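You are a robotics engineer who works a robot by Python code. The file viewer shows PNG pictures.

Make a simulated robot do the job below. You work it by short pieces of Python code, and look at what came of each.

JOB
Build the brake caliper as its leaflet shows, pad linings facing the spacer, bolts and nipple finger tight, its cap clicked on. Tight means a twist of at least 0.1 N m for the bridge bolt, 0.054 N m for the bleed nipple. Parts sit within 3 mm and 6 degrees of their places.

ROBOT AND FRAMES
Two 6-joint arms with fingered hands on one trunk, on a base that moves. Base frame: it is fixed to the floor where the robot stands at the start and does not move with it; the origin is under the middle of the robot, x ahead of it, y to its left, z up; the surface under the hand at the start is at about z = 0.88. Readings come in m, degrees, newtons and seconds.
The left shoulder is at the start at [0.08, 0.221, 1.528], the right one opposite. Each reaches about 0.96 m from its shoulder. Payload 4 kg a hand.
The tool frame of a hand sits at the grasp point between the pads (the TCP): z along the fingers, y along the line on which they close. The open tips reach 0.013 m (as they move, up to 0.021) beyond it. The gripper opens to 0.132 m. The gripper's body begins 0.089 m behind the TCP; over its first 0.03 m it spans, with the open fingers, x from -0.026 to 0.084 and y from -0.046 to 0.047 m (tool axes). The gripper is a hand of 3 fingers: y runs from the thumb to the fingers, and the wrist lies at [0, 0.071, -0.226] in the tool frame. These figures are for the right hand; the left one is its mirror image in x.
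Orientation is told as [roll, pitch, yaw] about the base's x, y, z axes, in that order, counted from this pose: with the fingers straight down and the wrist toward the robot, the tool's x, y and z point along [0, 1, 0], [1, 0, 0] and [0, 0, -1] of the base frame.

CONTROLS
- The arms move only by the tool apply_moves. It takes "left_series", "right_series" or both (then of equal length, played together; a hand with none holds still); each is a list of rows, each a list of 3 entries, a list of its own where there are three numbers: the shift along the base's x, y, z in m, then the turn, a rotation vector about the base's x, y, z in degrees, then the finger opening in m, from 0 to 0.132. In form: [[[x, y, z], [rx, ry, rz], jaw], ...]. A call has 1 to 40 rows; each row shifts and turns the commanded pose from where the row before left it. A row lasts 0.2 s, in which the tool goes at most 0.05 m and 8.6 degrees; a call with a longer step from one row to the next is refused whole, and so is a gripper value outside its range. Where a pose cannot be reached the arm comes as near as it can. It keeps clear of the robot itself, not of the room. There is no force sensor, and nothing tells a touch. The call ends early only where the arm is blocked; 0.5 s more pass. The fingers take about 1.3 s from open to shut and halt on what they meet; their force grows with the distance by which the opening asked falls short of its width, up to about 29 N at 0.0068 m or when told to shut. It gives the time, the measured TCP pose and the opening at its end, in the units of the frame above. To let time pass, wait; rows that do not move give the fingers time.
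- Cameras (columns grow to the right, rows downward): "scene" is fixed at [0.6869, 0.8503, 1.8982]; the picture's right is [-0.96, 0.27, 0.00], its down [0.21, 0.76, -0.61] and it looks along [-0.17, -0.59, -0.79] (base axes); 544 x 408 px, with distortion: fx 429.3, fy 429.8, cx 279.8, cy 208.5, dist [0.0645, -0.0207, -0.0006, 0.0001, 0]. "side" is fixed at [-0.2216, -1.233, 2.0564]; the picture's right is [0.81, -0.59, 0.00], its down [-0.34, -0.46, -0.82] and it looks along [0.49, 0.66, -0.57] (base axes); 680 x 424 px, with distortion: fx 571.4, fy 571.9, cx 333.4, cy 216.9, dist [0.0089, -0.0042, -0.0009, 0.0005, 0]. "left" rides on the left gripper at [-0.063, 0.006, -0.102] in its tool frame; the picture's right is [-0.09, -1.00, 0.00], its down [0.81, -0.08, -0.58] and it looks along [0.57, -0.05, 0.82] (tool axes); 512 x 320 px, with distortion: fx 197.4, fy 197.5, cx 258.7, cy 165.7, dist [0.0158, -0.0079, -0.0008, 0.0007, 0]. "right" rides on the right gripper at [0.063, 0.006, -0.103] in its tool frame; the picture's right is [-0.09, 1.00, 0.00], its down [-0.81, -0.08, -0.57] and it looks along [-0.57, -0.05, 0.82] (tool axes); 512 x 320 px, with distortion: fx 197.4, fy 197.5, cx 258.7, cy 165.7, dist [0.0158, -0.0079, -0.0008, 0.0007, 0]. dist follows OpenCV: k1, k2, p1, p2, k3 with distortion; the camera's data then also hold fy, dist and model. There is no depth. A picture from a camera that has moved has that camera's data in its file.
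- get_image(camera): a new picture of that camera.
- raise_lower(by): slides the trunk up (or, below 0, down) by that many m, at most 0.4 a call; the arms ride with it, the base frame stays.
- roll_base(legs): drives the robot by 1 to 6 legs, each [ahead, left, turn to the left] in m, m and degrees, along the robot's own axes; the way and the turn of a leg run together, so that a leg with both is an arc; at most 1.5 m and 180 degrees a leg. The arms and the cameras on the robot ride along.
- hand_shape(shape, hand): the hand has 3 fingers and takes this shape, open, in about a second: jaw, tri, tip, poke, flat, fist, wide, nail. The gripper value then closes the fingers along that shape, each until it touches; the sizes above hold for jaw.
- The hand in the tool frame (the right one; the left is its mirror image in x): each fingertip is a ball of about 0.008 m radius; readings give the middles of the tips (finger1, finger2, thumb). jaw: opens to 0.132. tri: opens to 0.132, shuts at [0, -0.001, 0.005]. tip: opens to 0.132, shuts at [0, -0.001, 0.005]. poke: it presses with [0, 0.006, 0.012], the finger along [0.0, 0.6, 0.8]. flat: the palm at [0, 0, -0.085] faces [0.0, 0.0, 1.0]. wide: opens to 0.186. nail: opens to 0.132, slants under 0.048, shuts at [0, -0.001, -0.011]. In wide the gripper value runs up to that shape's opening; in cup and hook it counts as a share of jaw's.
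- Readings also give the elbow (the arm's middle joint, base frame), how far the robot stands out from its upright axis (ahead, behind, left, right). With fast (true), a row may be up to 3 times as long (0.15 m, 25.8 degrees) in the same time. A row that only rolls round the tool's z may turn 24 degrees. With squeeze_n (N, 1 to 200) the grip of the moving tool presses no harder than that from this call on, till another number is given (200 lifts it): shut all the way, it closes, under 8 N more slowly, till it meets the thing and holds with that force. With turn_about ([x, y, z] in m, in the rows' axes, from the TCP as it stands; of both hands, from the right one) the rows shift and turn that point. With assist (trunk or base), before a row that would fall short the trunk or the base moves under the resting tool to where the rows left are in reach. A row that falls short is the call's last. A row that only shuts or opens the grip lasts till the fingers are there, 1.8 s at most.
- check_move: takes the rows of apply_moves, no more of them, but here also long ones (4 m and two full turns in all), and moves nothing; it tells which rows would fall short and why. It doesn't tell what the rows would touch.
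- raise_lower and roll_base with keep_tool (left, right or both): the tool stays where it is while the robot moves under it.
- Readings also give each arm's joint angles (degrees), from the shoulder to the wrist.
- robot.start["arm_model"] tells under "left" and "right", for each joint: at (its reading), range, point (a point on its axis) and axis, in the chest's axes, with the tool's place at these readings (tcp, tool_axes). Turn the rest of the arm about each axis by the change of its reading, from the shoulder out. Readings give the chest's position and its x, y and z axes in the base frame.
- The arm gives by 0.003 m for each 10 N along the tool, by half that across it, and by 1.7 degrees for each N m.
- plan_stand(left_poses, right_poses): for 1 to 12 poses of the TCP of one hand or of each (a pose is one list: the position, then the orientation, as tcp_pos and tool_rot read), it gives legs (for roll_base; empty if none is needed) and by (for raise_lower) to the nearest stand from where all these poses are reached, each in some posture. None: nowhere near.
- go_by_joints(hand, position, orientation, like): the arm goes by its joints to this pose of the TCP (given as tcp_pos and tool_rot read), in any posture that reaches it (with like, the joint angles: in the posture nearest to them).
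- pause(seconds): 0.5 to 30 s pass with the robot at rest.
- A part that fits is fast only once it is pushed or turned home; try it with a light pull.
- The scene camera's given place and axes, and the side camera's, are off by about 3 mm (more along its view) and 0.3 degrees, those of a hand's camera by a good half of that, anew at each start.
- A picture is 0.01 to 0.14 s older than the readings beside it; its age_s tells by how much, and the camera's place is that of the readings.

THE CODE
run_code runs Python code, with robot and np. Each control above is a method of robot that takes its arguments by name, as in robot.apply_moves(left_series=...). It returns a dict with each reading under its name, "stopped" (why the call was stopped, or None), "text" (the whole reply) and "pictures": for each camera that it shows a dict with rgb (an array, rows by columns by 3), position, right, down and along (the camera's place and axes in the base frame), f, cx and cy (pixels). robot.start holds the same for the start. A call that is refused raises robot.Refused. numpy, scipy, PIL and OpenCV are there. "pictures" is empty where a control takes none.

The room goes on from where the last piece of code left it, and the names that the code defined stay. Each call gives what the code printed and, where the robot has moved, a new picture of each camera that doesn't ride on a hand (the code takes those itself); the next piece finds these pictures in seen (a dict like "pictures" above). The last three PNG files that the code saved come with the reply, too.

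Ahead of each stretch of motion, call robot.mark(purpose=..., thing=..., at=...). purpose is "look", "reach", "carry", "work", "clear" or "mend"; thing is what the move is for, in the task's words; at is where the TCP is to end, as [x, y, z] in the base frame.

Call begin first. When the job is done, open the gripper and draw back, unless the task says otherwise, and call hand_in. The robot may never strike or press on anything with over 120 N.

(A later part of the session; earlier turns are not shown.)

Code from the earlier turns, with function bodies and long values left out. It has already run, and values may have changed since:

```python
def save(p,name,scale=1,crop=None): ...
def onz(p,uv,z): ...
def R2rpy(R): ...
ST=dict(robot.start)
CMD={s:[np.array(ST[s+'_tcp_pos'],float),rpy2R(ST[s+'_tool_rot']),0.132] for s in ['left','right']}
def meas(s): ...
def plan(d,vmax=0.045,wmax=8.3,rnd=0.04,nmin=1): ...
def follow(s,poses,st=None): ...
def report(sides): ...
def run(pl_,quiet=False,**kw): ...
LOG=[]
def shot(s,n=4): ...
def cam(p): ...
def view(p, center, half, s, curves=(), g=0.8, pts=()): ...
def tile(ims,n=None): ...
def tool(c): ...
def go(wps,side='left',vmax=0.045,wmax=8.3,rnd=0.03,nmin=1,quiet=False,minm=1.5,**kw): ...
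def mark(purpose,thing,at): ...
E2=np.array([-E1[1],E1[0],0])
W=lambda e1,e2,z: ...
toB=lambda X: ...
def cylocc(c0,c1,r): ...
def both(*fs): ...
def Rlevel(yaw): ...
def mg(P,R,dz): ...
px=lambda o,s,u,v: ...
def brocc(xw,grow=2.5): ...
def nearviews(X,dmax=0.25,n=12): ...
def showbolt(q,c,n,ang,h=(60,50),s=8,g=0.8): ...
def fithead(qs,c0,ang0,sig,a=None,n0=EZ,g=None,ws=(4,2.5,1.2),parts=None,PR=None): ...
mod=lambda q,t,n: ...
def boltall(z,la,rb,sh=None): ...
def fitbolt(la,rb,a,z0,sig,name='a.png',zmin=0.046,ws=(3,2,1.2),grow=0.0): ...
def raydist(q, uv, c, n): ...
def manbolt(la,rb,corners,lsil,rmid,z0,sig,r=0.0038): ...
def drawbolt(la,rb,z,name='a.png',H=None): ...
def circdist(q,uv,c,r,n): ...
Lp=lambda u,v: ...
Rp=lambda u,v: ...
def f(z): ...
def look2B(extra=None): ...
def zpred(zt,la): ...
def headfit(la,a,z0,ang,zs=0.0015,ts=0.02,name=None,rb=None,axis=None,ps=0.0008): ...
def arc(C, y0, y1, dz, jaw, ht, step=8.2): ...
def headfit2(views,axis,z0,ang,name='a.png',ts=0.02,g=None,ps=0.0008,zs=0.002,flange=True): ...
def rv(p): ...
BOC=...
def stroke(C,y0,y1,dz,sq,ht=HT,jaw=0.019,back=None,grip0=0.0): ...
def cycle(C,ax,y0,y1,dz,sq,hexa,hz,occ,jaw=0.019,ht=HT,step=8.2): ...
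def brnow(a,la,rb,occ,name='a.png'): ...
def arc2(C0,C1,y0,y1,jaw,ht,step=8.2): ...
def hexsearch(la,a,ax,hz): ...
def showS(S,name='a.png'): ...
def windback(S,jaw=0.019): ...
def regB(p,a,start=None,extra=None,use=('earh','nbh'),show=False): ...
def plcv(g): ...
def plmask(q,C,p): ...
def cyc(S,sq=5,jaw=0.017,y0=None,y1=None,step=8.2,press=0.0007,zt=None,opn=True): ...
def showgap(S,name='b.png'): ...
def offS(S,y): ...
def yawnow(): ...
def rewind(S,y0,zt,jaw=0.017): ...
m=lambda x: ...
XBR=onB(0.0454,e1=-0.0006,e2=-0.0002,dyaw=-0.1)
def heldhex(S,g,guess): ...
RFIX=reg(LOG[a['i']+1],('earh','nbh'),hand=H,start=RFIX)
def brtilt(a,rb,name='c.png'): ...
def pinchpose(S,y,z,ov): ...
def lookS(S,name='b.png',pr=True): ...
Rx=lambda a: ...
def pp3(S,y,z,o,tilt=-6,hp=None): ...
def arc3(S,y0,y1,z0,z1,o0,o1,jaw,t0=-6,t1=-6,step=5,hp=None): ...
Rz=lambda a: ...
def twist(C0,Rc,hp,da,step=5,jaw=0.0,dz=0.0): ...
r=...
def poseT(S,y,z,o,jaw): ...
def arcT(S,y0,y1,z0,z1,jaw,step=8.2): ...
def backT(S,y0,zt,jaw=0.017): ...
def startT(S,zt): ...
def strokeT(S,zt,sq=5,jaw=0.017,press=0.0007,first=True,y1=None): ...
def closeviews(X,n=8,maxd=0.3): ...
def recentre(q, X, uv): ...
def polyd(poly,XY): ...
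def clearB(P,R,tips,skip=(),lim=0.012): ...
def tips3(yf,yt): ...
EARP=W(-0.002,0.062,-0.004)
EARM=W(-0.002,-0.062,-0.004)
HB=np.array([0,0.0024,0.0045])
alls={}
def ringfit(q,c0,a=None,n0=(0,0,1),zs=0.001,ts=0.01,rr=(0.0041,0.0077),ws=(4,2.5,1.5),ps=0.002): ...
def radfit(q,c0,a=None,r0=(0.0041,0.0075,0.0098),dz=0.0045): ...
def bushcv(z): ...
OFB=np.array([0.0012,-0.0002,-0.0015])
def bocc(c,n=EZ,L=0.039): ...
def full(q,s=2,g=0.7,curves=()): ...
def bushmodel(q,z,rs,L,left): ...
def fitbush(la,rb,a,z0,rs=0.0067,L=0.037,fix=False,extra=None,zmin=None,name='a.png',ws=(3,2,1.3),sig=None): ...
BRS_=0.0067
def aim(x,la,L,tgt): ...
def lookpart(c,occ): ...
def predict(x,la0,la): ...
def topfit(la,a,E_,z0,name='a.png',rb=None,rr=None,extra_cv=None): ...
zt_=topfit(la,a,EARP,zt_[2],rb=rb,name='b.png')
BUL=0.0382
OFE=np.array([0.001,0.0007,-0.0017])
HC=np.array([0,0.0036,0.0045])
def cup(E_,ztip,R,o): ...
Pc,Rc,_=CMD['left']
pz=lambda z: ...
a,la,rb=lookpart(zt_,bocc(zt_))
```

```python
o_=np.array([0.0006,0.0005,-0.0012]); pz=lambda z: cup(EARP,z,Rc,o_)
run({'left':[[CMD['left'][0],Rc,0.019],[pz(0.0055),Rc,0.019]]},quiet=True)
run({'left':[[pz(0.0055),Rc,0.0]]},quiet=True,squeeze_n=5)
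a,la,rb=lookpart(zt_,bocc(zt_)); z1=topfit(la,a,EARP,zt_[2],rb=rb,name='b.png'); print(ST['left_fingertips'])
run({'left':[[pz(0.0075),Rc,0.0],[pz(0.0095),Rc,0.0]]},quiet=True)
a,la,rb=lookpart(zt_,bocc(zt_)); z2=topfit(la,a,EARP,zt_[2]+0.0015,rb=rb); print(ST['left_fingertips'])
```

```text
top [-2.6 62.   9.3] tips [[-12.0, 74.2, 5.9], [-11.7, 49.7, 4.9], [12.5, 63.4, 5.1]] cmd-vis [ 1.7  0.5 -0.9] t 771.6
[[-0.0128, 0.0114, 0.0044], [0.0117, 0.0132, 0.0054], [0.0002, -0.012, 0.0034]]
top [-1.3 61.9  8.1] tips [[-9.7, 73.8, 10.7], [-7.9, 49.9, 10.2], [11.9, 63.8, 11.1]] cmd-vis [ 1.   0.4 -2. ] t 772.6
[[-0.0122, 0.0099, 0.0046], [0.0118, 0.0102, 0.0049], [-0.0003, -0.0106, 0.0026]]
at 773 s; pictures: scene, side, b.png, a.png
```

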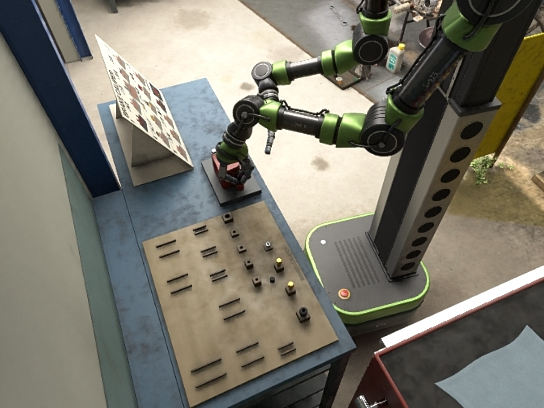

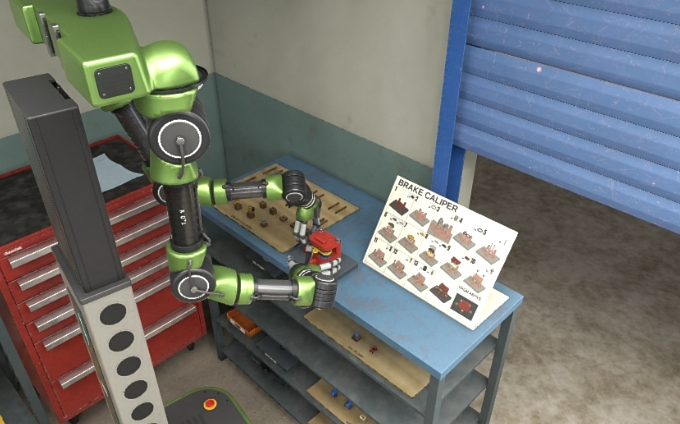

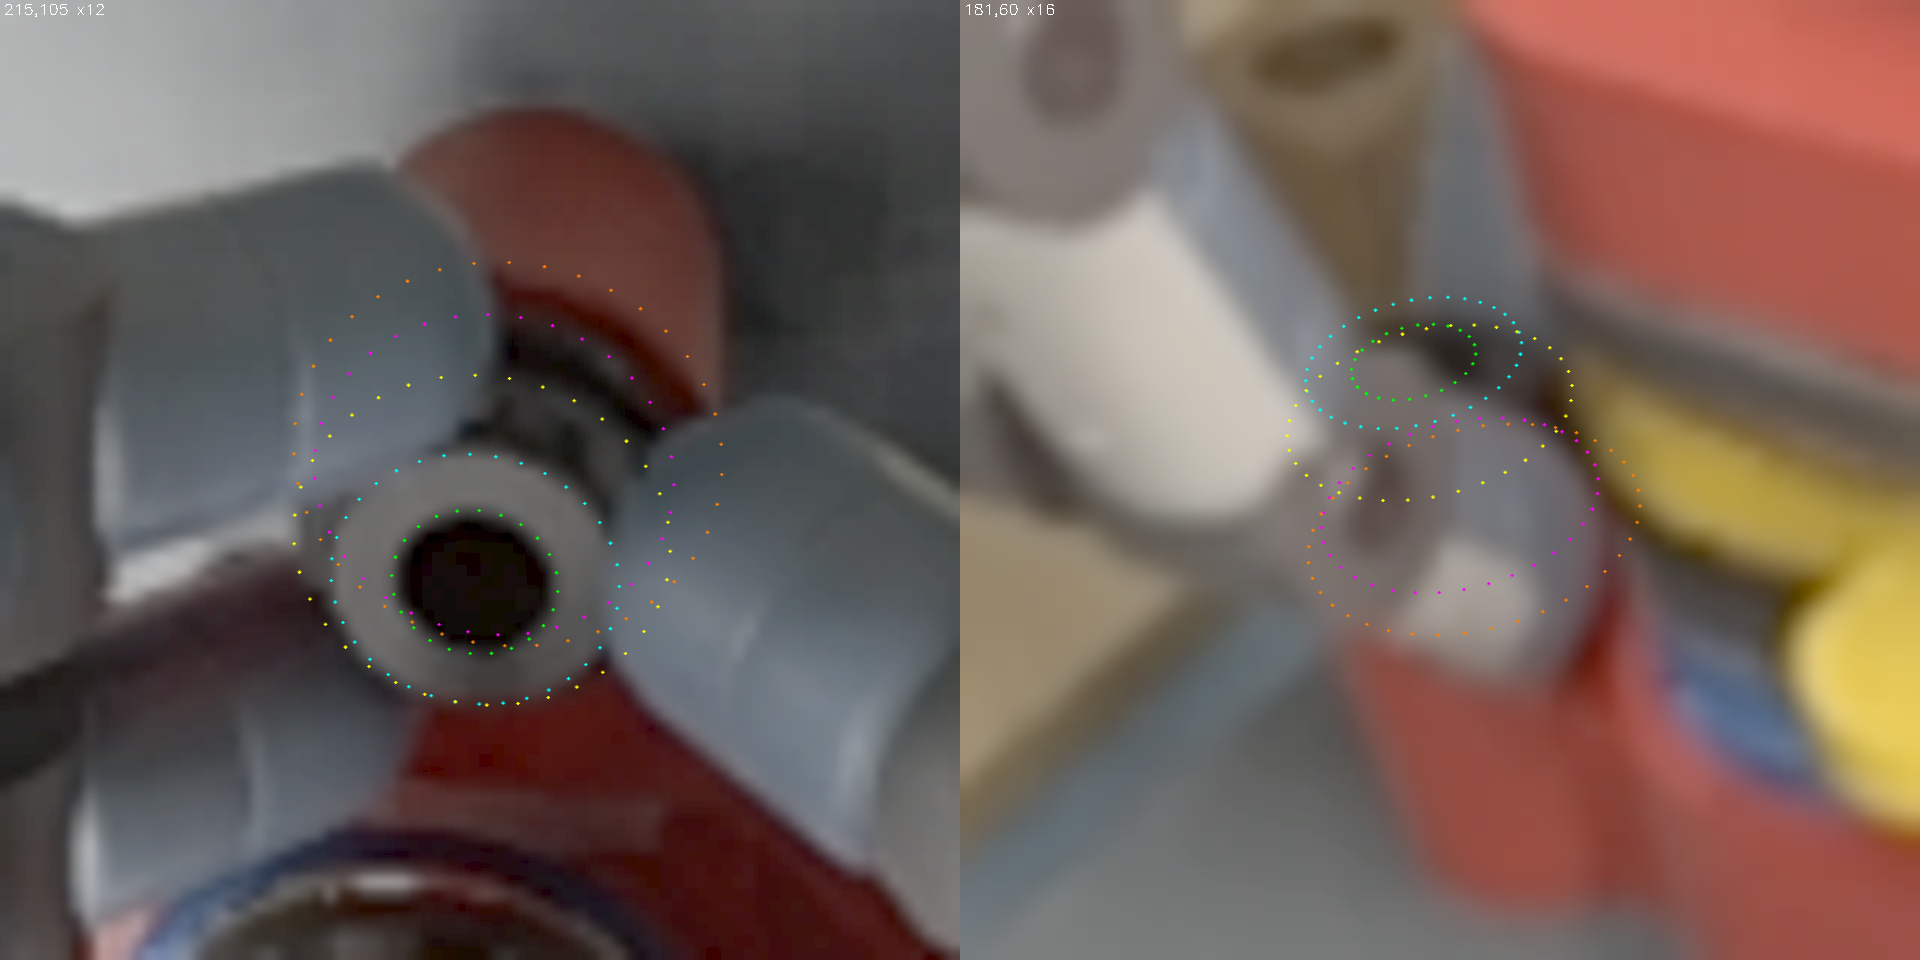

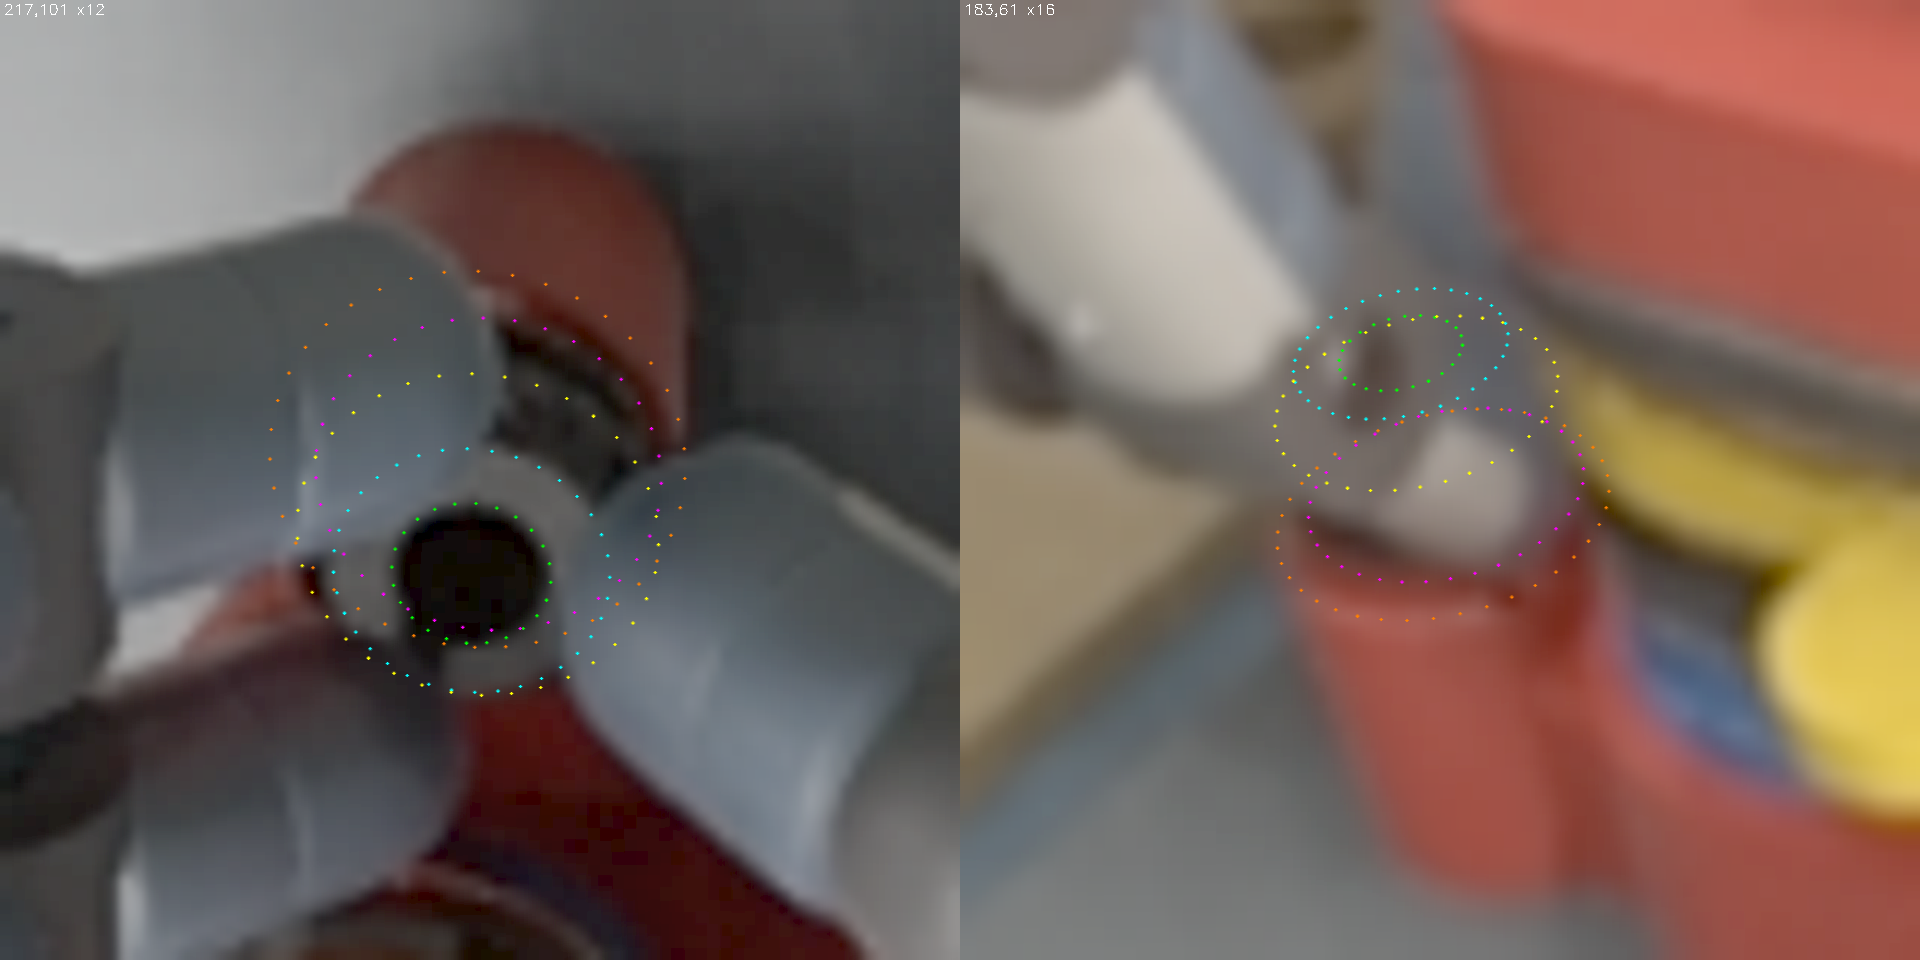

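```python
q=cam(LOG[46]); BU2=np.ravel(onz(q,px((172,114),6,228,267),0.9262)); print(BU2)
for y in (-150,-160,-165,-170): print(y,mg(BU2+[0,0,0.0],Rlevel(y)@Rx(-3.5),0),mg(BU2+[0,0,0.06],Rlevel(y)@Rx(-3.5),0))
Pr,Rr,jr=CMD['right']; Pr2=Pr-Rr[:,2]*0.03; print(Pr2)
GP1=np.array([0.536,0.292,0.930]); GP2=np.array([0.525,0.3665,0.929]); NIP=np.array([0.5471,0.2202,0.9134]); CAP=np.array([0.563,0.323,0.899])
for X in (GP1,GP2,NIP,CAP): print(nearviews(X,0.3,10))
```

```text
[0.5121 0.4399 0.9262]
-150 (np.float64(-7.1), [31, 0, 0, 92, 1, -55, 179]) (np.float64(-7.2), [31, 0, 0, 102, 1, -65, 179])
-160 (np.float64(6.9), [32, 0, 0, 92, 9, -56, 165]) (np.float64(5.2), [32, 0, 0, 102, 8, -66, 167])
-165 (np.float64(13.6), [33, 0, 0, 91, 13, -57, 158]) (np.float64(11.2), [33, 0, 0, 101, 12, -67, 161])
-170 (np.float64(20.1), [34, 0, 0, 91, 16, -58, 152]) (np.float64(17.1), [34, 0, 0, 101, 15, -68, 155])
[ 0.5013 -0.1433  0.9792]
[(np.float64(0.133), 116, 'left', [0.558, 0.357, 1.044]), (np.float64(0.156), 117, 'left', [0.559, 0.356, 1.07]), (np.float64(0.256), 278, 'left', [0.762, 0.377, 1.015]), (np.float64(0.267), 50, 'left', [0.424, 0.498, 1.059]), (np.float64(0.268), 250, 'left', [0.776, 0.334, 1.042])]
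[(np.float64(0.115), 227, 'left', [0.596, 0.352, 1.018]), (np.float64(0.145), 206, 'left', [0.646, 0.389, 1.006]), (np.float64(0.17), 15, 'left', [0.584, 0.218, 0.989]), (np.float64(0.264), 323, 'left', [0.749, 0.445, 1.044]), (np.float64(0.285), 184, 'left', [0.506, 0.092, 1.005])]
[(np.float64(0.119), 172, 'left', [0.561, 0.148, 1.007]), (np.float64(0.12), 381, 'left', [0.58, 0.256, 1.023]), (np.float64(0.139), 380, 'left', [0.582, 0.257, 1.043]), (np.float64(0.141), 164, 'left', [0.588, 0.135, 1.018]), (np.float64(0.154), 96, 'left', [0.571, 0.303, 1.042]), (np.float64(0.174), 182, 'left', [0.503, 0.081, 1.008]), (np.float64(0.178), 98, 'left', [0.57, 0.305, 1.069]), (np.float64(0.185), 93, 'left', [0.536, 0.279, 1.088]), (np.float64(0.19), 6, 'left', [0.63, 0.289, 1.07]), (np.float64(0.274), 282, 'left', [0.787, 0.314, 1.007])]
[(np.float64(0.149), 14, 'left', [0.585, 0.217, 1.001]), (np.float64(0.149), 115, 'left', [0.559, 0.358, 1.044]), (np.float64(0.15), 206, 'left', [0.646, 0.389, 1.006]), (np.float64(0.163), 204, 'left', [0.648, 0.389, 1.021]), (np.float64(0.174), 117, 'left', [0.559, 0.356, 1.07]), (np.float64(0.246), 255, 'left', [0.778, 0.332, 1.017]), (np.float64(0.284), 24, 'left', [0.723, 0.503, 1.05])]
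at 773 s; pictures: none, as the robot has not moved
```

```python
Pc,Rc,_=CMD['left']
RB2=Rlevel(-172)@Rx(-3.5); Pg=BU2-[0,0,0.006]-RB2@HB+np.array([0.0005,0.001,-0.0022])
mark('clear','bush',Pc+[0,0,0.03]+E2*0.015)
run({'left':[[Pc+[0,0,0.001],Rc,0.022]]},quiet=True)
mark('reach','bush',Pg)
pp=plan({'left':[(Pc+[0,0,0.014]+E2*0.001,Rc,0.022,0.01),(Pc+[0,0,0.04]+E2*0.04,Rc,0.028,0.03),(Pg+[0,-0.03,0.06],RB2,0.028),(Pg+[0,0,0.025],RB2,0.028,0.03),(Pg+[0,0,0.006],RB2,0.028,0.01)],'right':[(Pr2,Rr,jr)]},rnd=0.03)
print(follow('left',pp['left'])[0],len(pp['left']), min(r[0][2] for r in pp['left'] if 0.24<r[0][1]<0.41))
run(pp)
a=shot('left',8); q=cam(a); P,R=tool(q); print(R.T@(BU2-P)*1e3)
save(tile([view(q,BU2-[0,0,0.008],(48,48),10,bushcv(np.r_[BU2,0,0]),g=0.6)]),'a.png')
```

```text
-38.46611293703745 17 0.9817307868288574
left pos [0.5413 0.2522 0.9831] rot [0.0, -3.9, -169.6] err mm [  26.  -189.    54.8] deg [-0.1  0.4  2.4] open 0.0272 q [3.4, -5.2, 0.0, 106.9, -4.7, -65.8, -172.4] t 776.0
right pos [ 0.5115 -0.1335  0.9723] rot [69.4, 0.0, -47.3] err mm [10.2  9.8 -6.9] deg [-0.1  0.1 -0.1] open 0.132 q [22.5, -10.9, 0.0, 84.9, 69.9, -101.5, -6.9] t 776.0
[-191.0425  -11.2939   56.6838]
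at 776 s; pictures: scene, side, a.png
```

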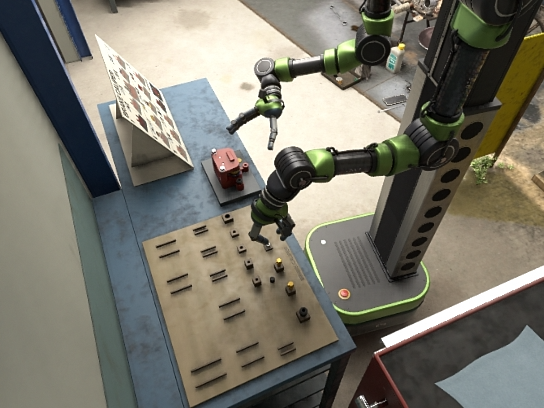

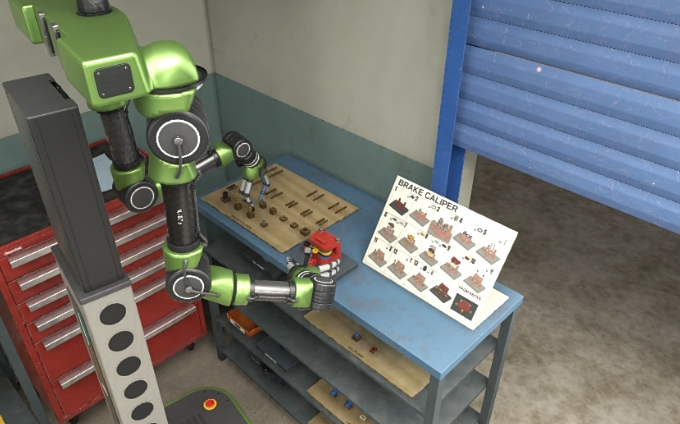

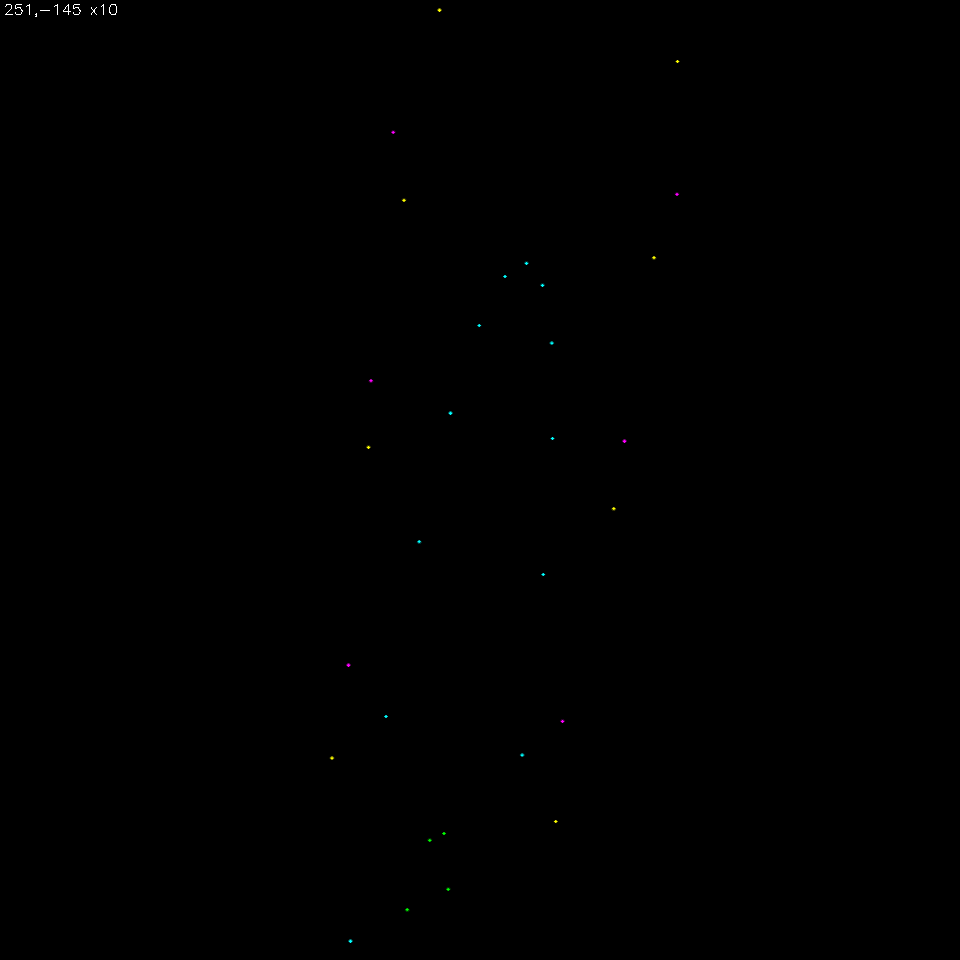

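```python
print(r['text'] if False else ST.get('text'))
for i,(l_,r_) in enumerate(zip(pp['left'],pp['right'])): print(i+1,np.round(l_[0],4),np.round(R2rpy(l_[1]),1),np.round(r_[0],4))
for y in (-110,-120,-130,-140): print(y,mg(BU2+[0,0,0.0],Rlevel(y)@Rx(-3.5),0),mg(BU2+[0,0,0.06],Rlevel(y)@Rx(-3.5),0))
print([k for k in alls if 'sync' in k or 'resync' in k])
```

```text
time: 776.0
left_tcp_pos: [0.5413, 0.2522, 0.9831]
left_tool_rot: [0.0, -3.9, -169.6]
left_opening: 0.0272
left_shape: jaw
left_fingertips: [[-0.0121, 0.0221, 0.0056], [0.0117, 0.0224, 0.0048], [0.0001, -0.0227, 0.0043]]
left_joint angles: [3.4, -5.2, 0.0, 106.9, -4.7, -65.8, -172.4]
left_elbow: [0.1439, 0.2201, 1.1793]
left hand out of reach, approached as far as the arm can: row 9 (row 9: joint 6 at its end (1 is at the shoulder); short by 0.007 m and 0.0 degrees)
right_tcp_pos: [0.5115, -0.1335, 0.9723]
right_tool_rot: [69.4, 0.0, -47.3]
right_opening: 0.132
right_shape: jaw
right_fingertips: [[0.0126, 0.0741, 0.0049], [-0.012, 0.0737, 0.0041], [-0.0003, -0.0754, 0.0027]]
right_joint angles: [22.5, -10.9, 0.0, 84.9, 69.9, -101.5, -6.9]
right_elbow: [0.1068, -0.2081, 1.182]
left joints allow a turn about the tool's z of: [0.0, -100.0]
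right joints allow a turn about the tool's z of: [180.0, -170.0]
trunk travel left (down, up): [-0.811, 0.029]
robot x, y, heading: [0.0571, -0.0029, 0.3]
stands out: [0.549, 0.29, 0.341, 0.383]
chest position: [0.0621, -0.0002, 1.5591]
chest axes: [[1.0, 0.0, -0.0015], [0.0, 1.0, 0.0002], [0.0015, -0.0002, 1.0]]
1 [ 0.5813 -0.0009  0.9466] [  -0.6   -4.2 -166. ] [ 0.5214 -0.1246  0.9689]
2 [0.581  0.0011 0.9542] [  -0.6   -4.2 -166. ] [ 0.5204 -0.1256  0.9695]
3 [0.579  0.0145 0.966 ] [  -0.6   -4.2 -166. ] [ 0.519  -0.1268  0.9701]
4 [0.5747 0.0431 0.9796] [  -0.6   -4.2 -166.1] [ 0.5177 -0.1281  0.9708]
5 [0.568  0.0846 0.9821] [  -0.6   -4.1 -166.7] [ 0.5163 -0.1294  0.9715]
6 [0.5609 0.1287 0.9822] [  -0.5   -4.1 -167.4] [ 0.515  -0.1306  0.9722]
7 [0.5538 0.1728 0.9822] [  -0.4   -4.  -168.1] [ 0.5136 -0.1319  0.9729]
8 [0.5466 0.2169 0.9822] [  -0.3   -3.9 -168.9] [ 0.5123 -0.1331  0.9736]
9 [0.5395 0.261  0.9823] [  -0.3   -3.8 -169.6] [ 0.5109 -0.1344  0.9743]
10 [0.5324 0.3051 0.9823] [  -0.2   -3.7 -170.3] [ 0.5095 -0.1356  0.975 ]
11 [0.5253 0.3492 0.9823] [  -0.1   -3.6 -171. ] [ 0.5082 -0.1369  0.9756]
12 [0.5184 0.3925 0.9817] [  -0.    -3.5 -171.7] [ 0.5068 -0.1382  0.9763]
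13 [0.5153 0.4233 0.9681] [  -0.    -3.5 -172. ] [ 0.5055 -0.1394  0.977 ]
14 [0.5153 0.437  0.9506] [   0.    -3.5 -172. ] [ 0.5041 -0.1407  0.9777]
15 [0.5153 0.4412 0.9393] [   0.    -3.5 -172. ] [ 0.5028 -0.1419  0.9784]
16 [0.5153 0.4412 0.9318] [   0.    -3.5 -172. ] [ 0.5017 -0.1429  0.9789]
17 [0.5153 0.4412 0.9283] [   0.    -3.5 -172. ] [ 0.5013 -0.1433  0.9792]
-110 (np.float64(42.2), [25, 2, 0, 89, -27, -66, -130]) (np.float64(37.5), [25, 2, 0, 99, -26, -75, -134])
-120 (np.float64(30.9), [26, 1, 0, 90, -22, -62, -141]) (np.float64(27.0), [27, 1, 0, 100, -20, -71, -145])
-130 (np.float64(18.5), [28, 0, 0, 91, -15, -58, -154]) (np.float64(15.6), [28, 0, 0, 101, -14, -68, -156])
-140 (np.float64(5.1), [29, 0, 0, 92, -8, -56, -167]) (np.float64(3.6), [29, 0, 0, 102, -7, -66, -168])
[]
at 776 s; pictures: none, as the robot has not moved
```

```python
_run=run
def run(pl_,quiet=False,**kw):
    r=_run(pl_,quiet=quiet,**kw)
    if 'out of reach' in r['text']: print(r['text']); raise RuntimeError('short row')
    return r
Pm,Rm=meas('left'); CMD['left']=[Pm-[0.0005,-0.0005,0.001],pp['left'][8][1],0.028]; CMD['right']=list(pp['right'][8])
RB2=Rlevel(-125)@Rx(-3.5); Pg=BU2-[0,0,0.006]-RB2@HB+np.array([0.0005,0.001,-0.0022])
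pp=plan({'left':[(Pg+[0,-0.02,0.058],RB2,0.028),(Pg+[0,0,0.028],RB2,0.028,0.025)],'right':[(Pr2,Rr,jr)]},rnd=0.03)
w,Q=follow('left',pp['left']); print(w,len(pp['left']),np.round(Q[0]),np.round(Q[1]))
assert w>-1.5
run(pp)
a=shot('left',8); q=cam(a); P,R=tool(q); print(R.T@(BU2-P)*1e3)
save(tile([view(q,BU2-[0,0,0.008],(48,48),10,bushcv(np.r_[BU2,0,0]),g=0.6)]),'a.png')
```

```text
0.6039093798391946 9 [   5.   -5.    0.  106.   -5.  -65. -171.] [   8.   -5.    0.  106.   -7.  -66. -168.]
left pos [0.5138 0.4439 0.9515] rot [0.2, -3.4, -125.0] err mm [-0.3  0.9  1.2] deg [-0.  -0.2  0. ] open 0.0272 q [27.5, 0.1, 0.0, 95.8, -17.6, -63.7, -149.2] t 779.2
right pos [ 0.5007 -0.1412  0.9787] rot [69.4, 0.0, -47.3] err mm [-0.6  2.1 -0.5] deg [-0.1  0.1 -0.1] open 0.132 q [24.9, -12.1, 0.0, 86.9, 69.3, -103.9, -7.0] t 779.2
[ 0.9467  3.6376 26.02  ]
at 779 s; pictures: scene, side, a.png
```

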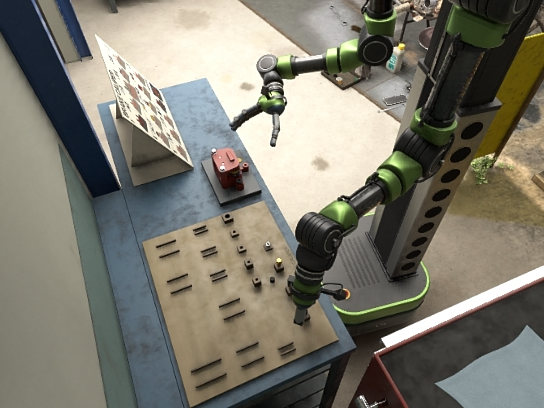

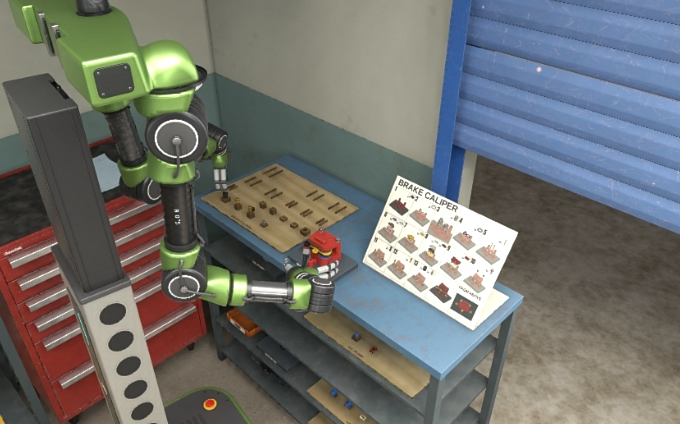

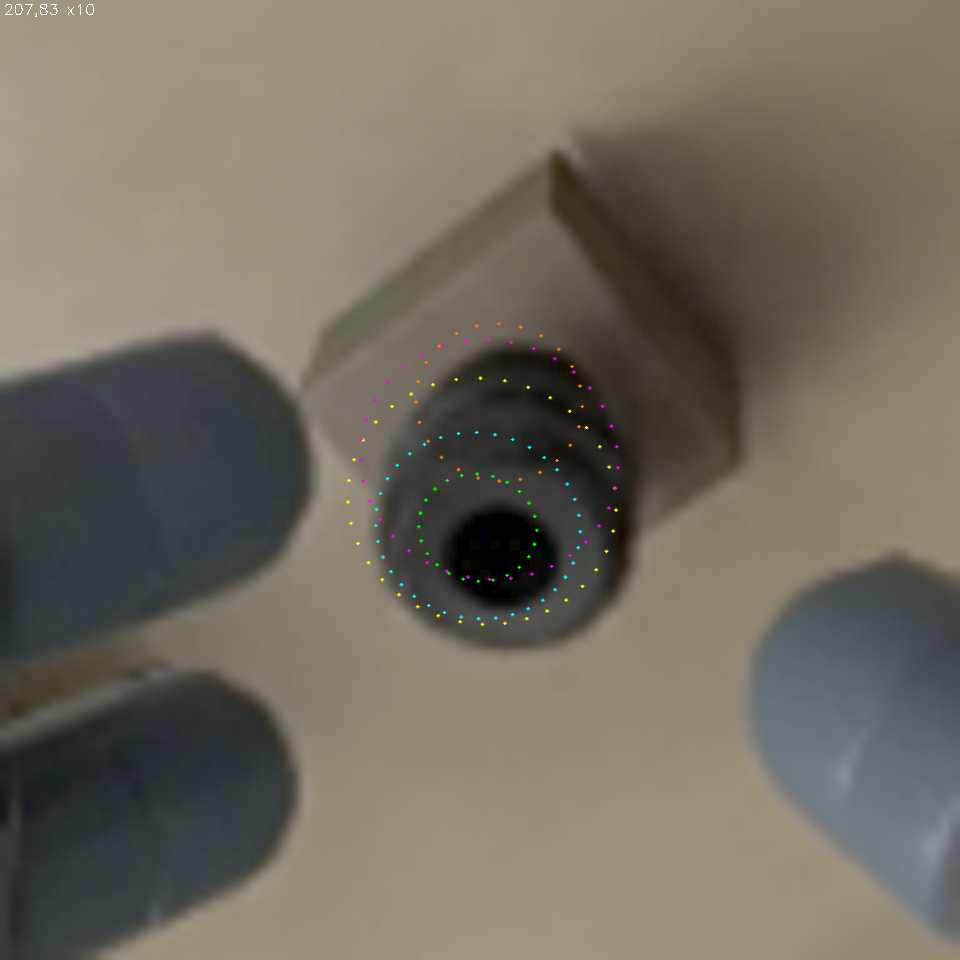

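```python
ct=np.ravel(onz(q,px((207,83),10,500,558),0.9262)); zz=radfit(q,ct); print(ct,zz*1e3); ct[:2]=zz[:2]
Pc,Rc,_=CMD['left']; d=(ct-[0,0,0.0062])-(P+R@HB); print(d*1e3)
go([(Pc+d*[1,1,0.45],Rc,0.028,0.01),(Pc+d,Rc,0.028,0.007)],rnd=0.005)
a=shot('left',8); q=cam(a); P,R=tool(q); zz=radfit(q,ct); print(zz*1e3,R.T@(np.r_[zz[:2],0.9262]-P)*1e3)
save(tile([view(q,ct-[0,0,0.008],(48,48),10,bushcv(np.r_[zz[:2],0.9262,0,0]),g=0.6)]),'a.png')
```

```text
[0.515  0.4401 0.9262] [515.0673 440.1671   4.2974   7.4088   9.8894   4.1466]
[  2.3748  -2.3517 -27.6036]
left pos [0.5176 0.4407 0.9242] rot [0.2, -3.4, -125.0] err mm [1.1 0.  1.5] deg [-0.  -0.2  0. ] open 0.0272 q [26.9, 0.6, 0.0, 90.7, -18.8, -59.5, -146.8] t 780.6
[513.5978 440.4582   4.2502   7.4623   9.8977   3.753 ] [-1.7496  2.8025 -2.0547]
at 781 s; pictures: scene, side, a.png
```

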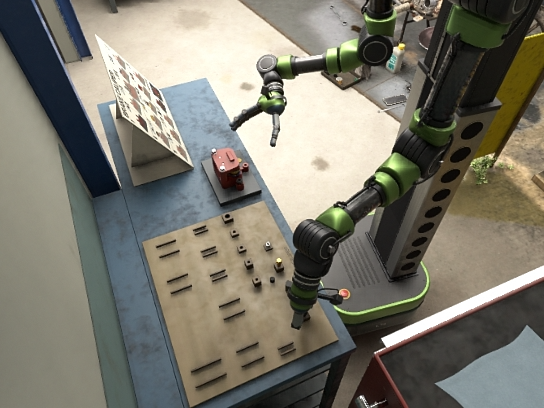

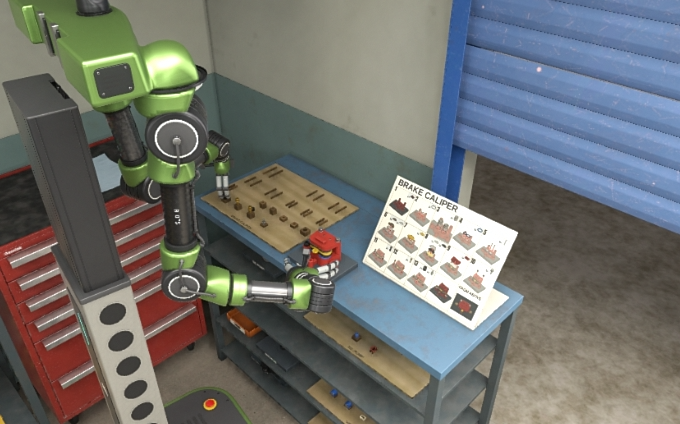

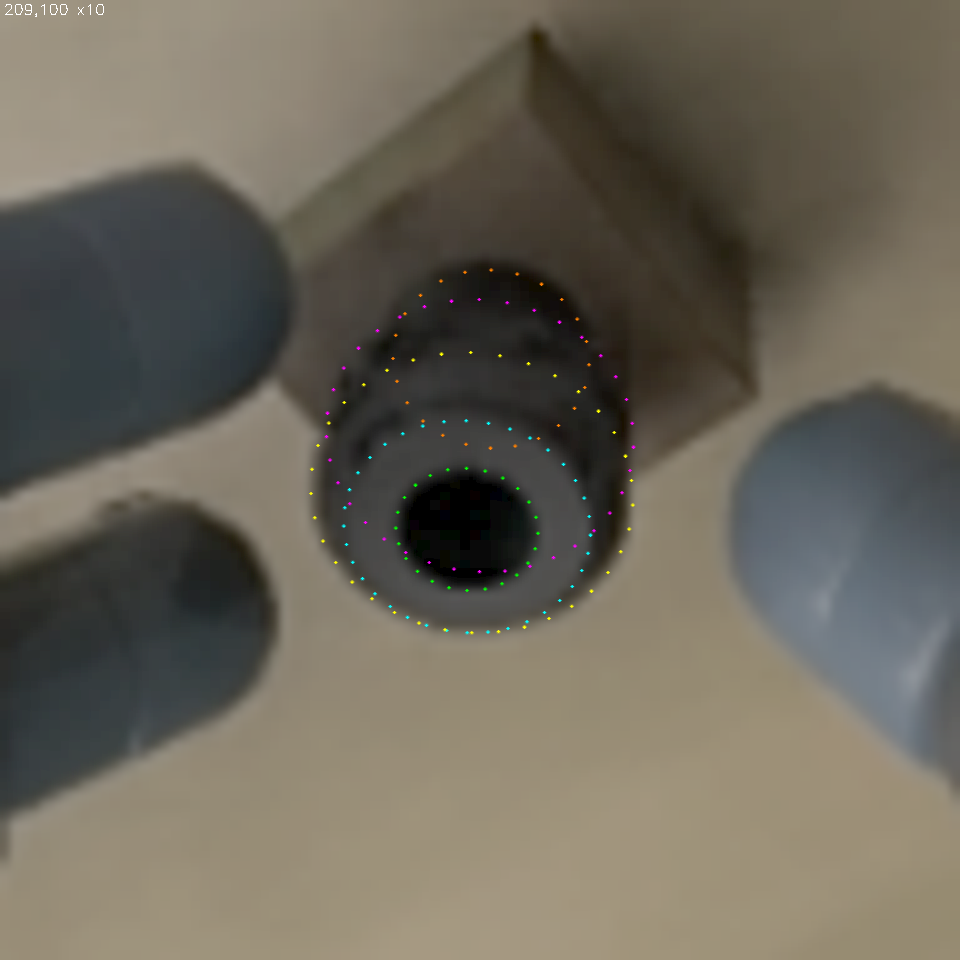

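```python
Pc,Rc,_=CMD['left']; d=Rc@np.array([-0.0015,0,0]); d[2]=0
run({'left':[[Pc+d,Rc,0.028],[Pc+d,Rc,0.0]]},quiet=True,squeeze_n=12); print(ST['left_fingertips'])
Pc=Pc+d; RM=Rlevel(-177)@Rx(-3.8); HBT=np.array([0.0009,0.004,-0.0038])
Ph=EARM-E2*0.006+[0,0,BUL+0.006]-RM@HBT+OFB
mark('carry','bush',Ph+E2*0.006-[0,0,0.03])
wps=[(Pc+[0,0,0.021],Rc,0.0,0.008),(Pc+[0,0,0.06],Rc,0.0,0.025),(np.array([0.56,0.16,1.025]),Rlevel(-148)@Rx(-3.8),0.0),(np.array([0.585,-0.02,1.04]),Rlevel(-168)@Rx(-3.8),0.0),(Ph-E2*0.012+[0,0,0.07],RM,0.0),(Ph-E2*0.004+[0,0,0.02],RM,0.0,0.025),(Ph,RM,0.0,0.012)]
pp=plan({'left':wps},rnd=0.025); print(follow('left',pp['left'])[0],len(pp['left']))
for r_ in pp['left'][-12:]: print(np.round(toB(r_[0]+r_[1]@(HBT+[0,-0.002,BUL]))*1e3),clearB(r_[0],r_[1],ST['left_fingertips']))
```

```text
[[-0.012, 0.012, 0.0052], [0.012, 0.0131, 0.0059], [0.0003, -0.0119, 0.0025]]
22.237856591119197 24
[  1. 181.  65.] {}
[  0. 140.  68.] {}
[-0. 99. 72.] {}
[-1. 57. 75.] {}
[-1. 15. 75.] {}
[ -1. -27.  73.] {}
[ -1. -68.  69.] {}
[ -1. -76.  46.] {}
[ -1. -73.  26.] {}
[ -1. -71.  13.] {'bridge': 7.8, 'stack': 10.1}
[ -1. -69.   4.] {'bridge': 6.2, 'stack': 5.7}
[ -1. -68.   0.] {'bridge': 5.7, 'stack': 4.9}
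at 782 s; pictures: scene, side
```

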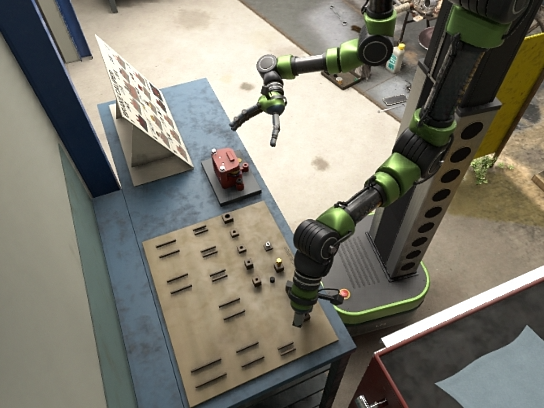

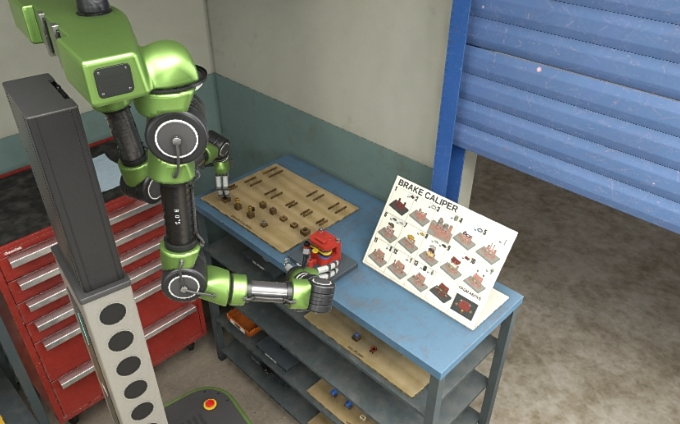

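```python
run(pp); print(ST['left_fingertips'])
a,b=shot('left',8),shot('right',8); P,R=tool(cam(a)); c_p=P+R@HBT; ex=both(BOC,bocc(c_p),bocc(EARP+[0,0,0.0125],L=0.013))
la=regB(a,a,extra=ex,show=True); rb=regB(b,a,extra=ex,show=True); print(la['corr'],rb['corr'])
save(tile([full(la,3),full(rb,3)],1),'b.png')
```

```text
left pos [ 0.6021 -0.1293  0.9646] rot [0.1, -3.9, -177.0] err mm [1.4 1.  0.4] deg [-0.1  0.1  0. ] open 0.0102 q [-40.9, 25.2, 0.0, 64.7, -26.8, -64.6, -129.9] t 788.3
[[-0.012, 0.012, 0.0052], [0.012, 0.0131, 0.0059], [0.0003, -0.0119, 0.0025]]
n 66 median px 0.17 sd [0.0008 0.0006 0.0004 0.004  0.0042 0.0039 0.0004 0.0005 0.4066]
n 68 median px 0.09 sd [0.0009 0.0014 0.0013 0.0069 0.0037 0.0034 0.0005 0.0007 0.5304]
[-0.0009 -0.0007  0.0008  0.0003  0.0004  0.0003  0.0007  0.0003 -0.0671] [ 0.0001  0.0006 -0.001   0.0045  0.     -0.0005 -0.     -0.0001 -0.0565]
at 788 s; pictures: scene, side, b.png
```

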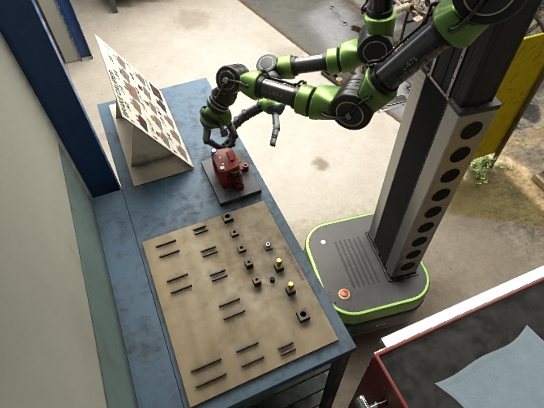

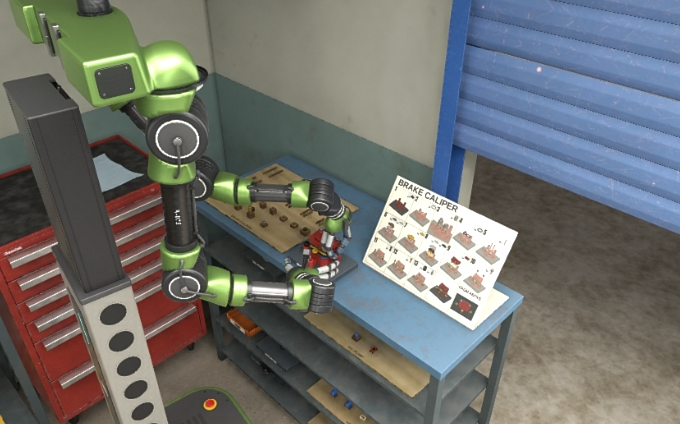

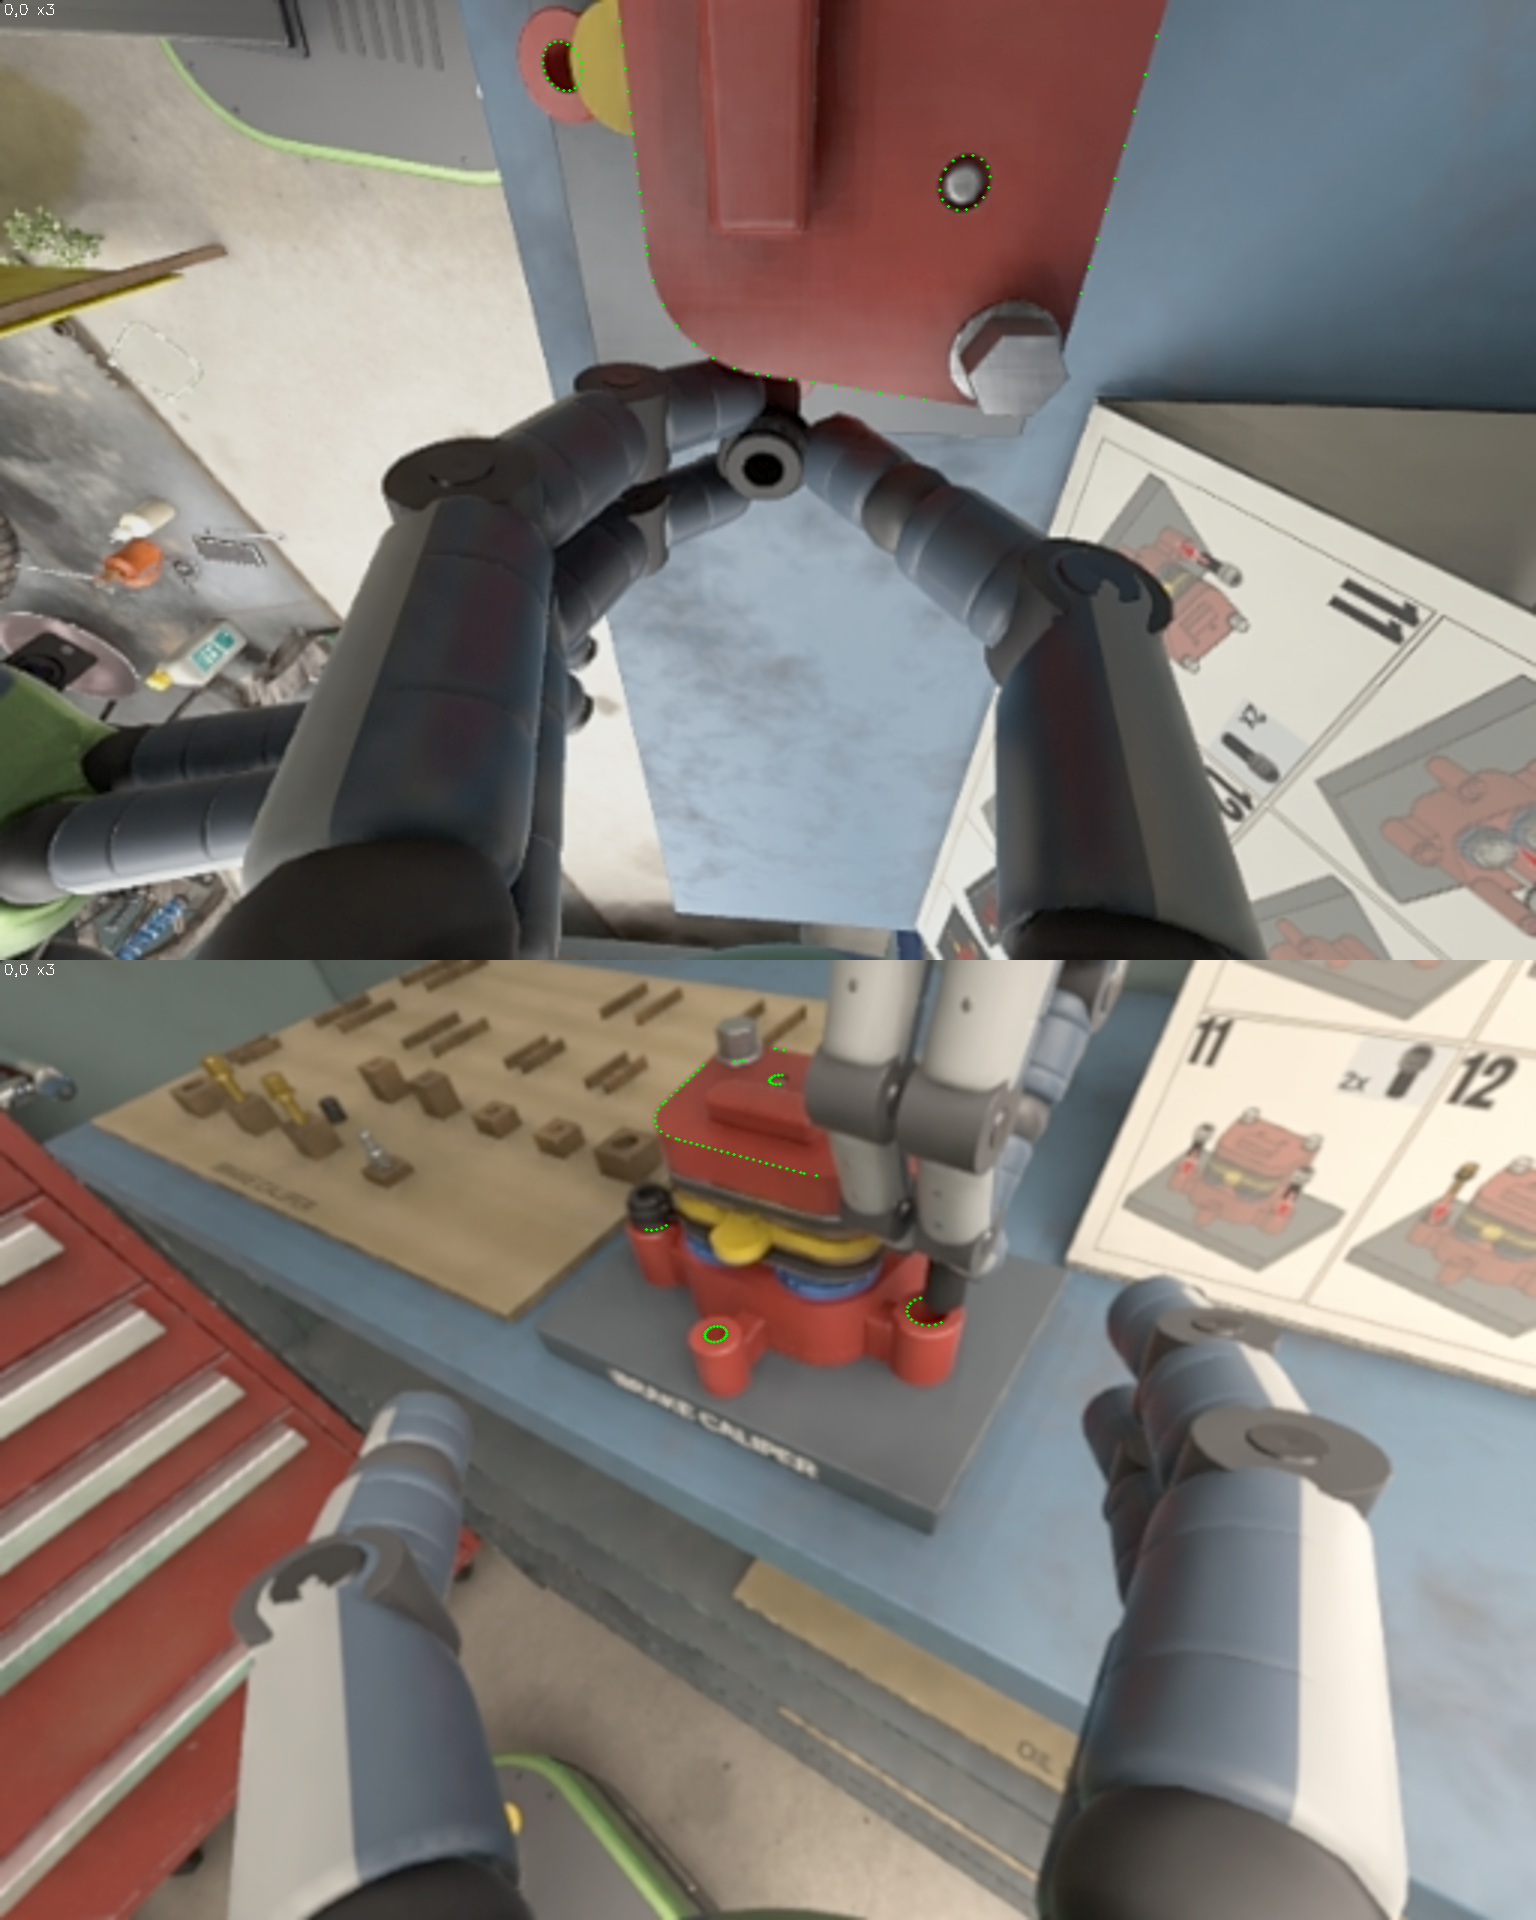

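```python
notP=lambda q,C: np.linalg.norm(C[:,:2]-EARP[:2],axis=1)>0.013
tabocc=cylocc(W(-0.024,0,0.014),W(-0.024,0,0.022),0.0095)
def lookpart(c,occ,show=False):
    a,b=shot('left',8),shot('right',8); ex=both(BOC,occ,notP,tabocc)
    return a,regB(a,a,extra=ex,show=show),regB(b,a,start=RFIX,extra=ex,show=show)
ex=both(BOC,bocc(c_p),notP,tabocc)
la=regB(a,a,extra=ex,show=True); rb=regB(b,a,extra=ex,show=True); RFIX0=RFIX; RFIX=rb; print(la['corr'],rb['corr'])
P,R=tool(la)
xb=fitbush(la,rb,a,np.r_[P+R@HBT,0,0],rs=BRS_,L=BUL,fix=True,extra=brocc(XBR))
```

```text
n 59 median px 0.14 sd [0.0007 0.0006 0.0004 0.004  0.004  0.0039 0.0004 0.0005 0.4051]
n 68 median px 0.09 sd [0.0009 0.001  0.0013 0.005  0.0037 0.0033 0.0005 0.0009 0.5067]
[-0.0008 -0.0008  0.0008  0.0003  0.0003  0.0002  0.0007  0.0003 -0.0658] [ 0.0001 -0.0001 -0.0011  0.0012 -0.0002 -0.0003  0.     -0.0003 -0.0062]
n 73 median px 0.13 sd [0.0001 0.0003 0.0005 0.008  0.013  0.     0.    ]
top [ -0.1 -65.7  39.4] tilt [0.7 0.4] end [ -0.6 -66.    1.2] rs,L [ 6.7 38.2] in tool [ 0.2  3.3 -3.1] [-0.4  3.3] cmd-vis [ 0.3 -1.9 -1.4]
at 788 s; pictures: a.png
```

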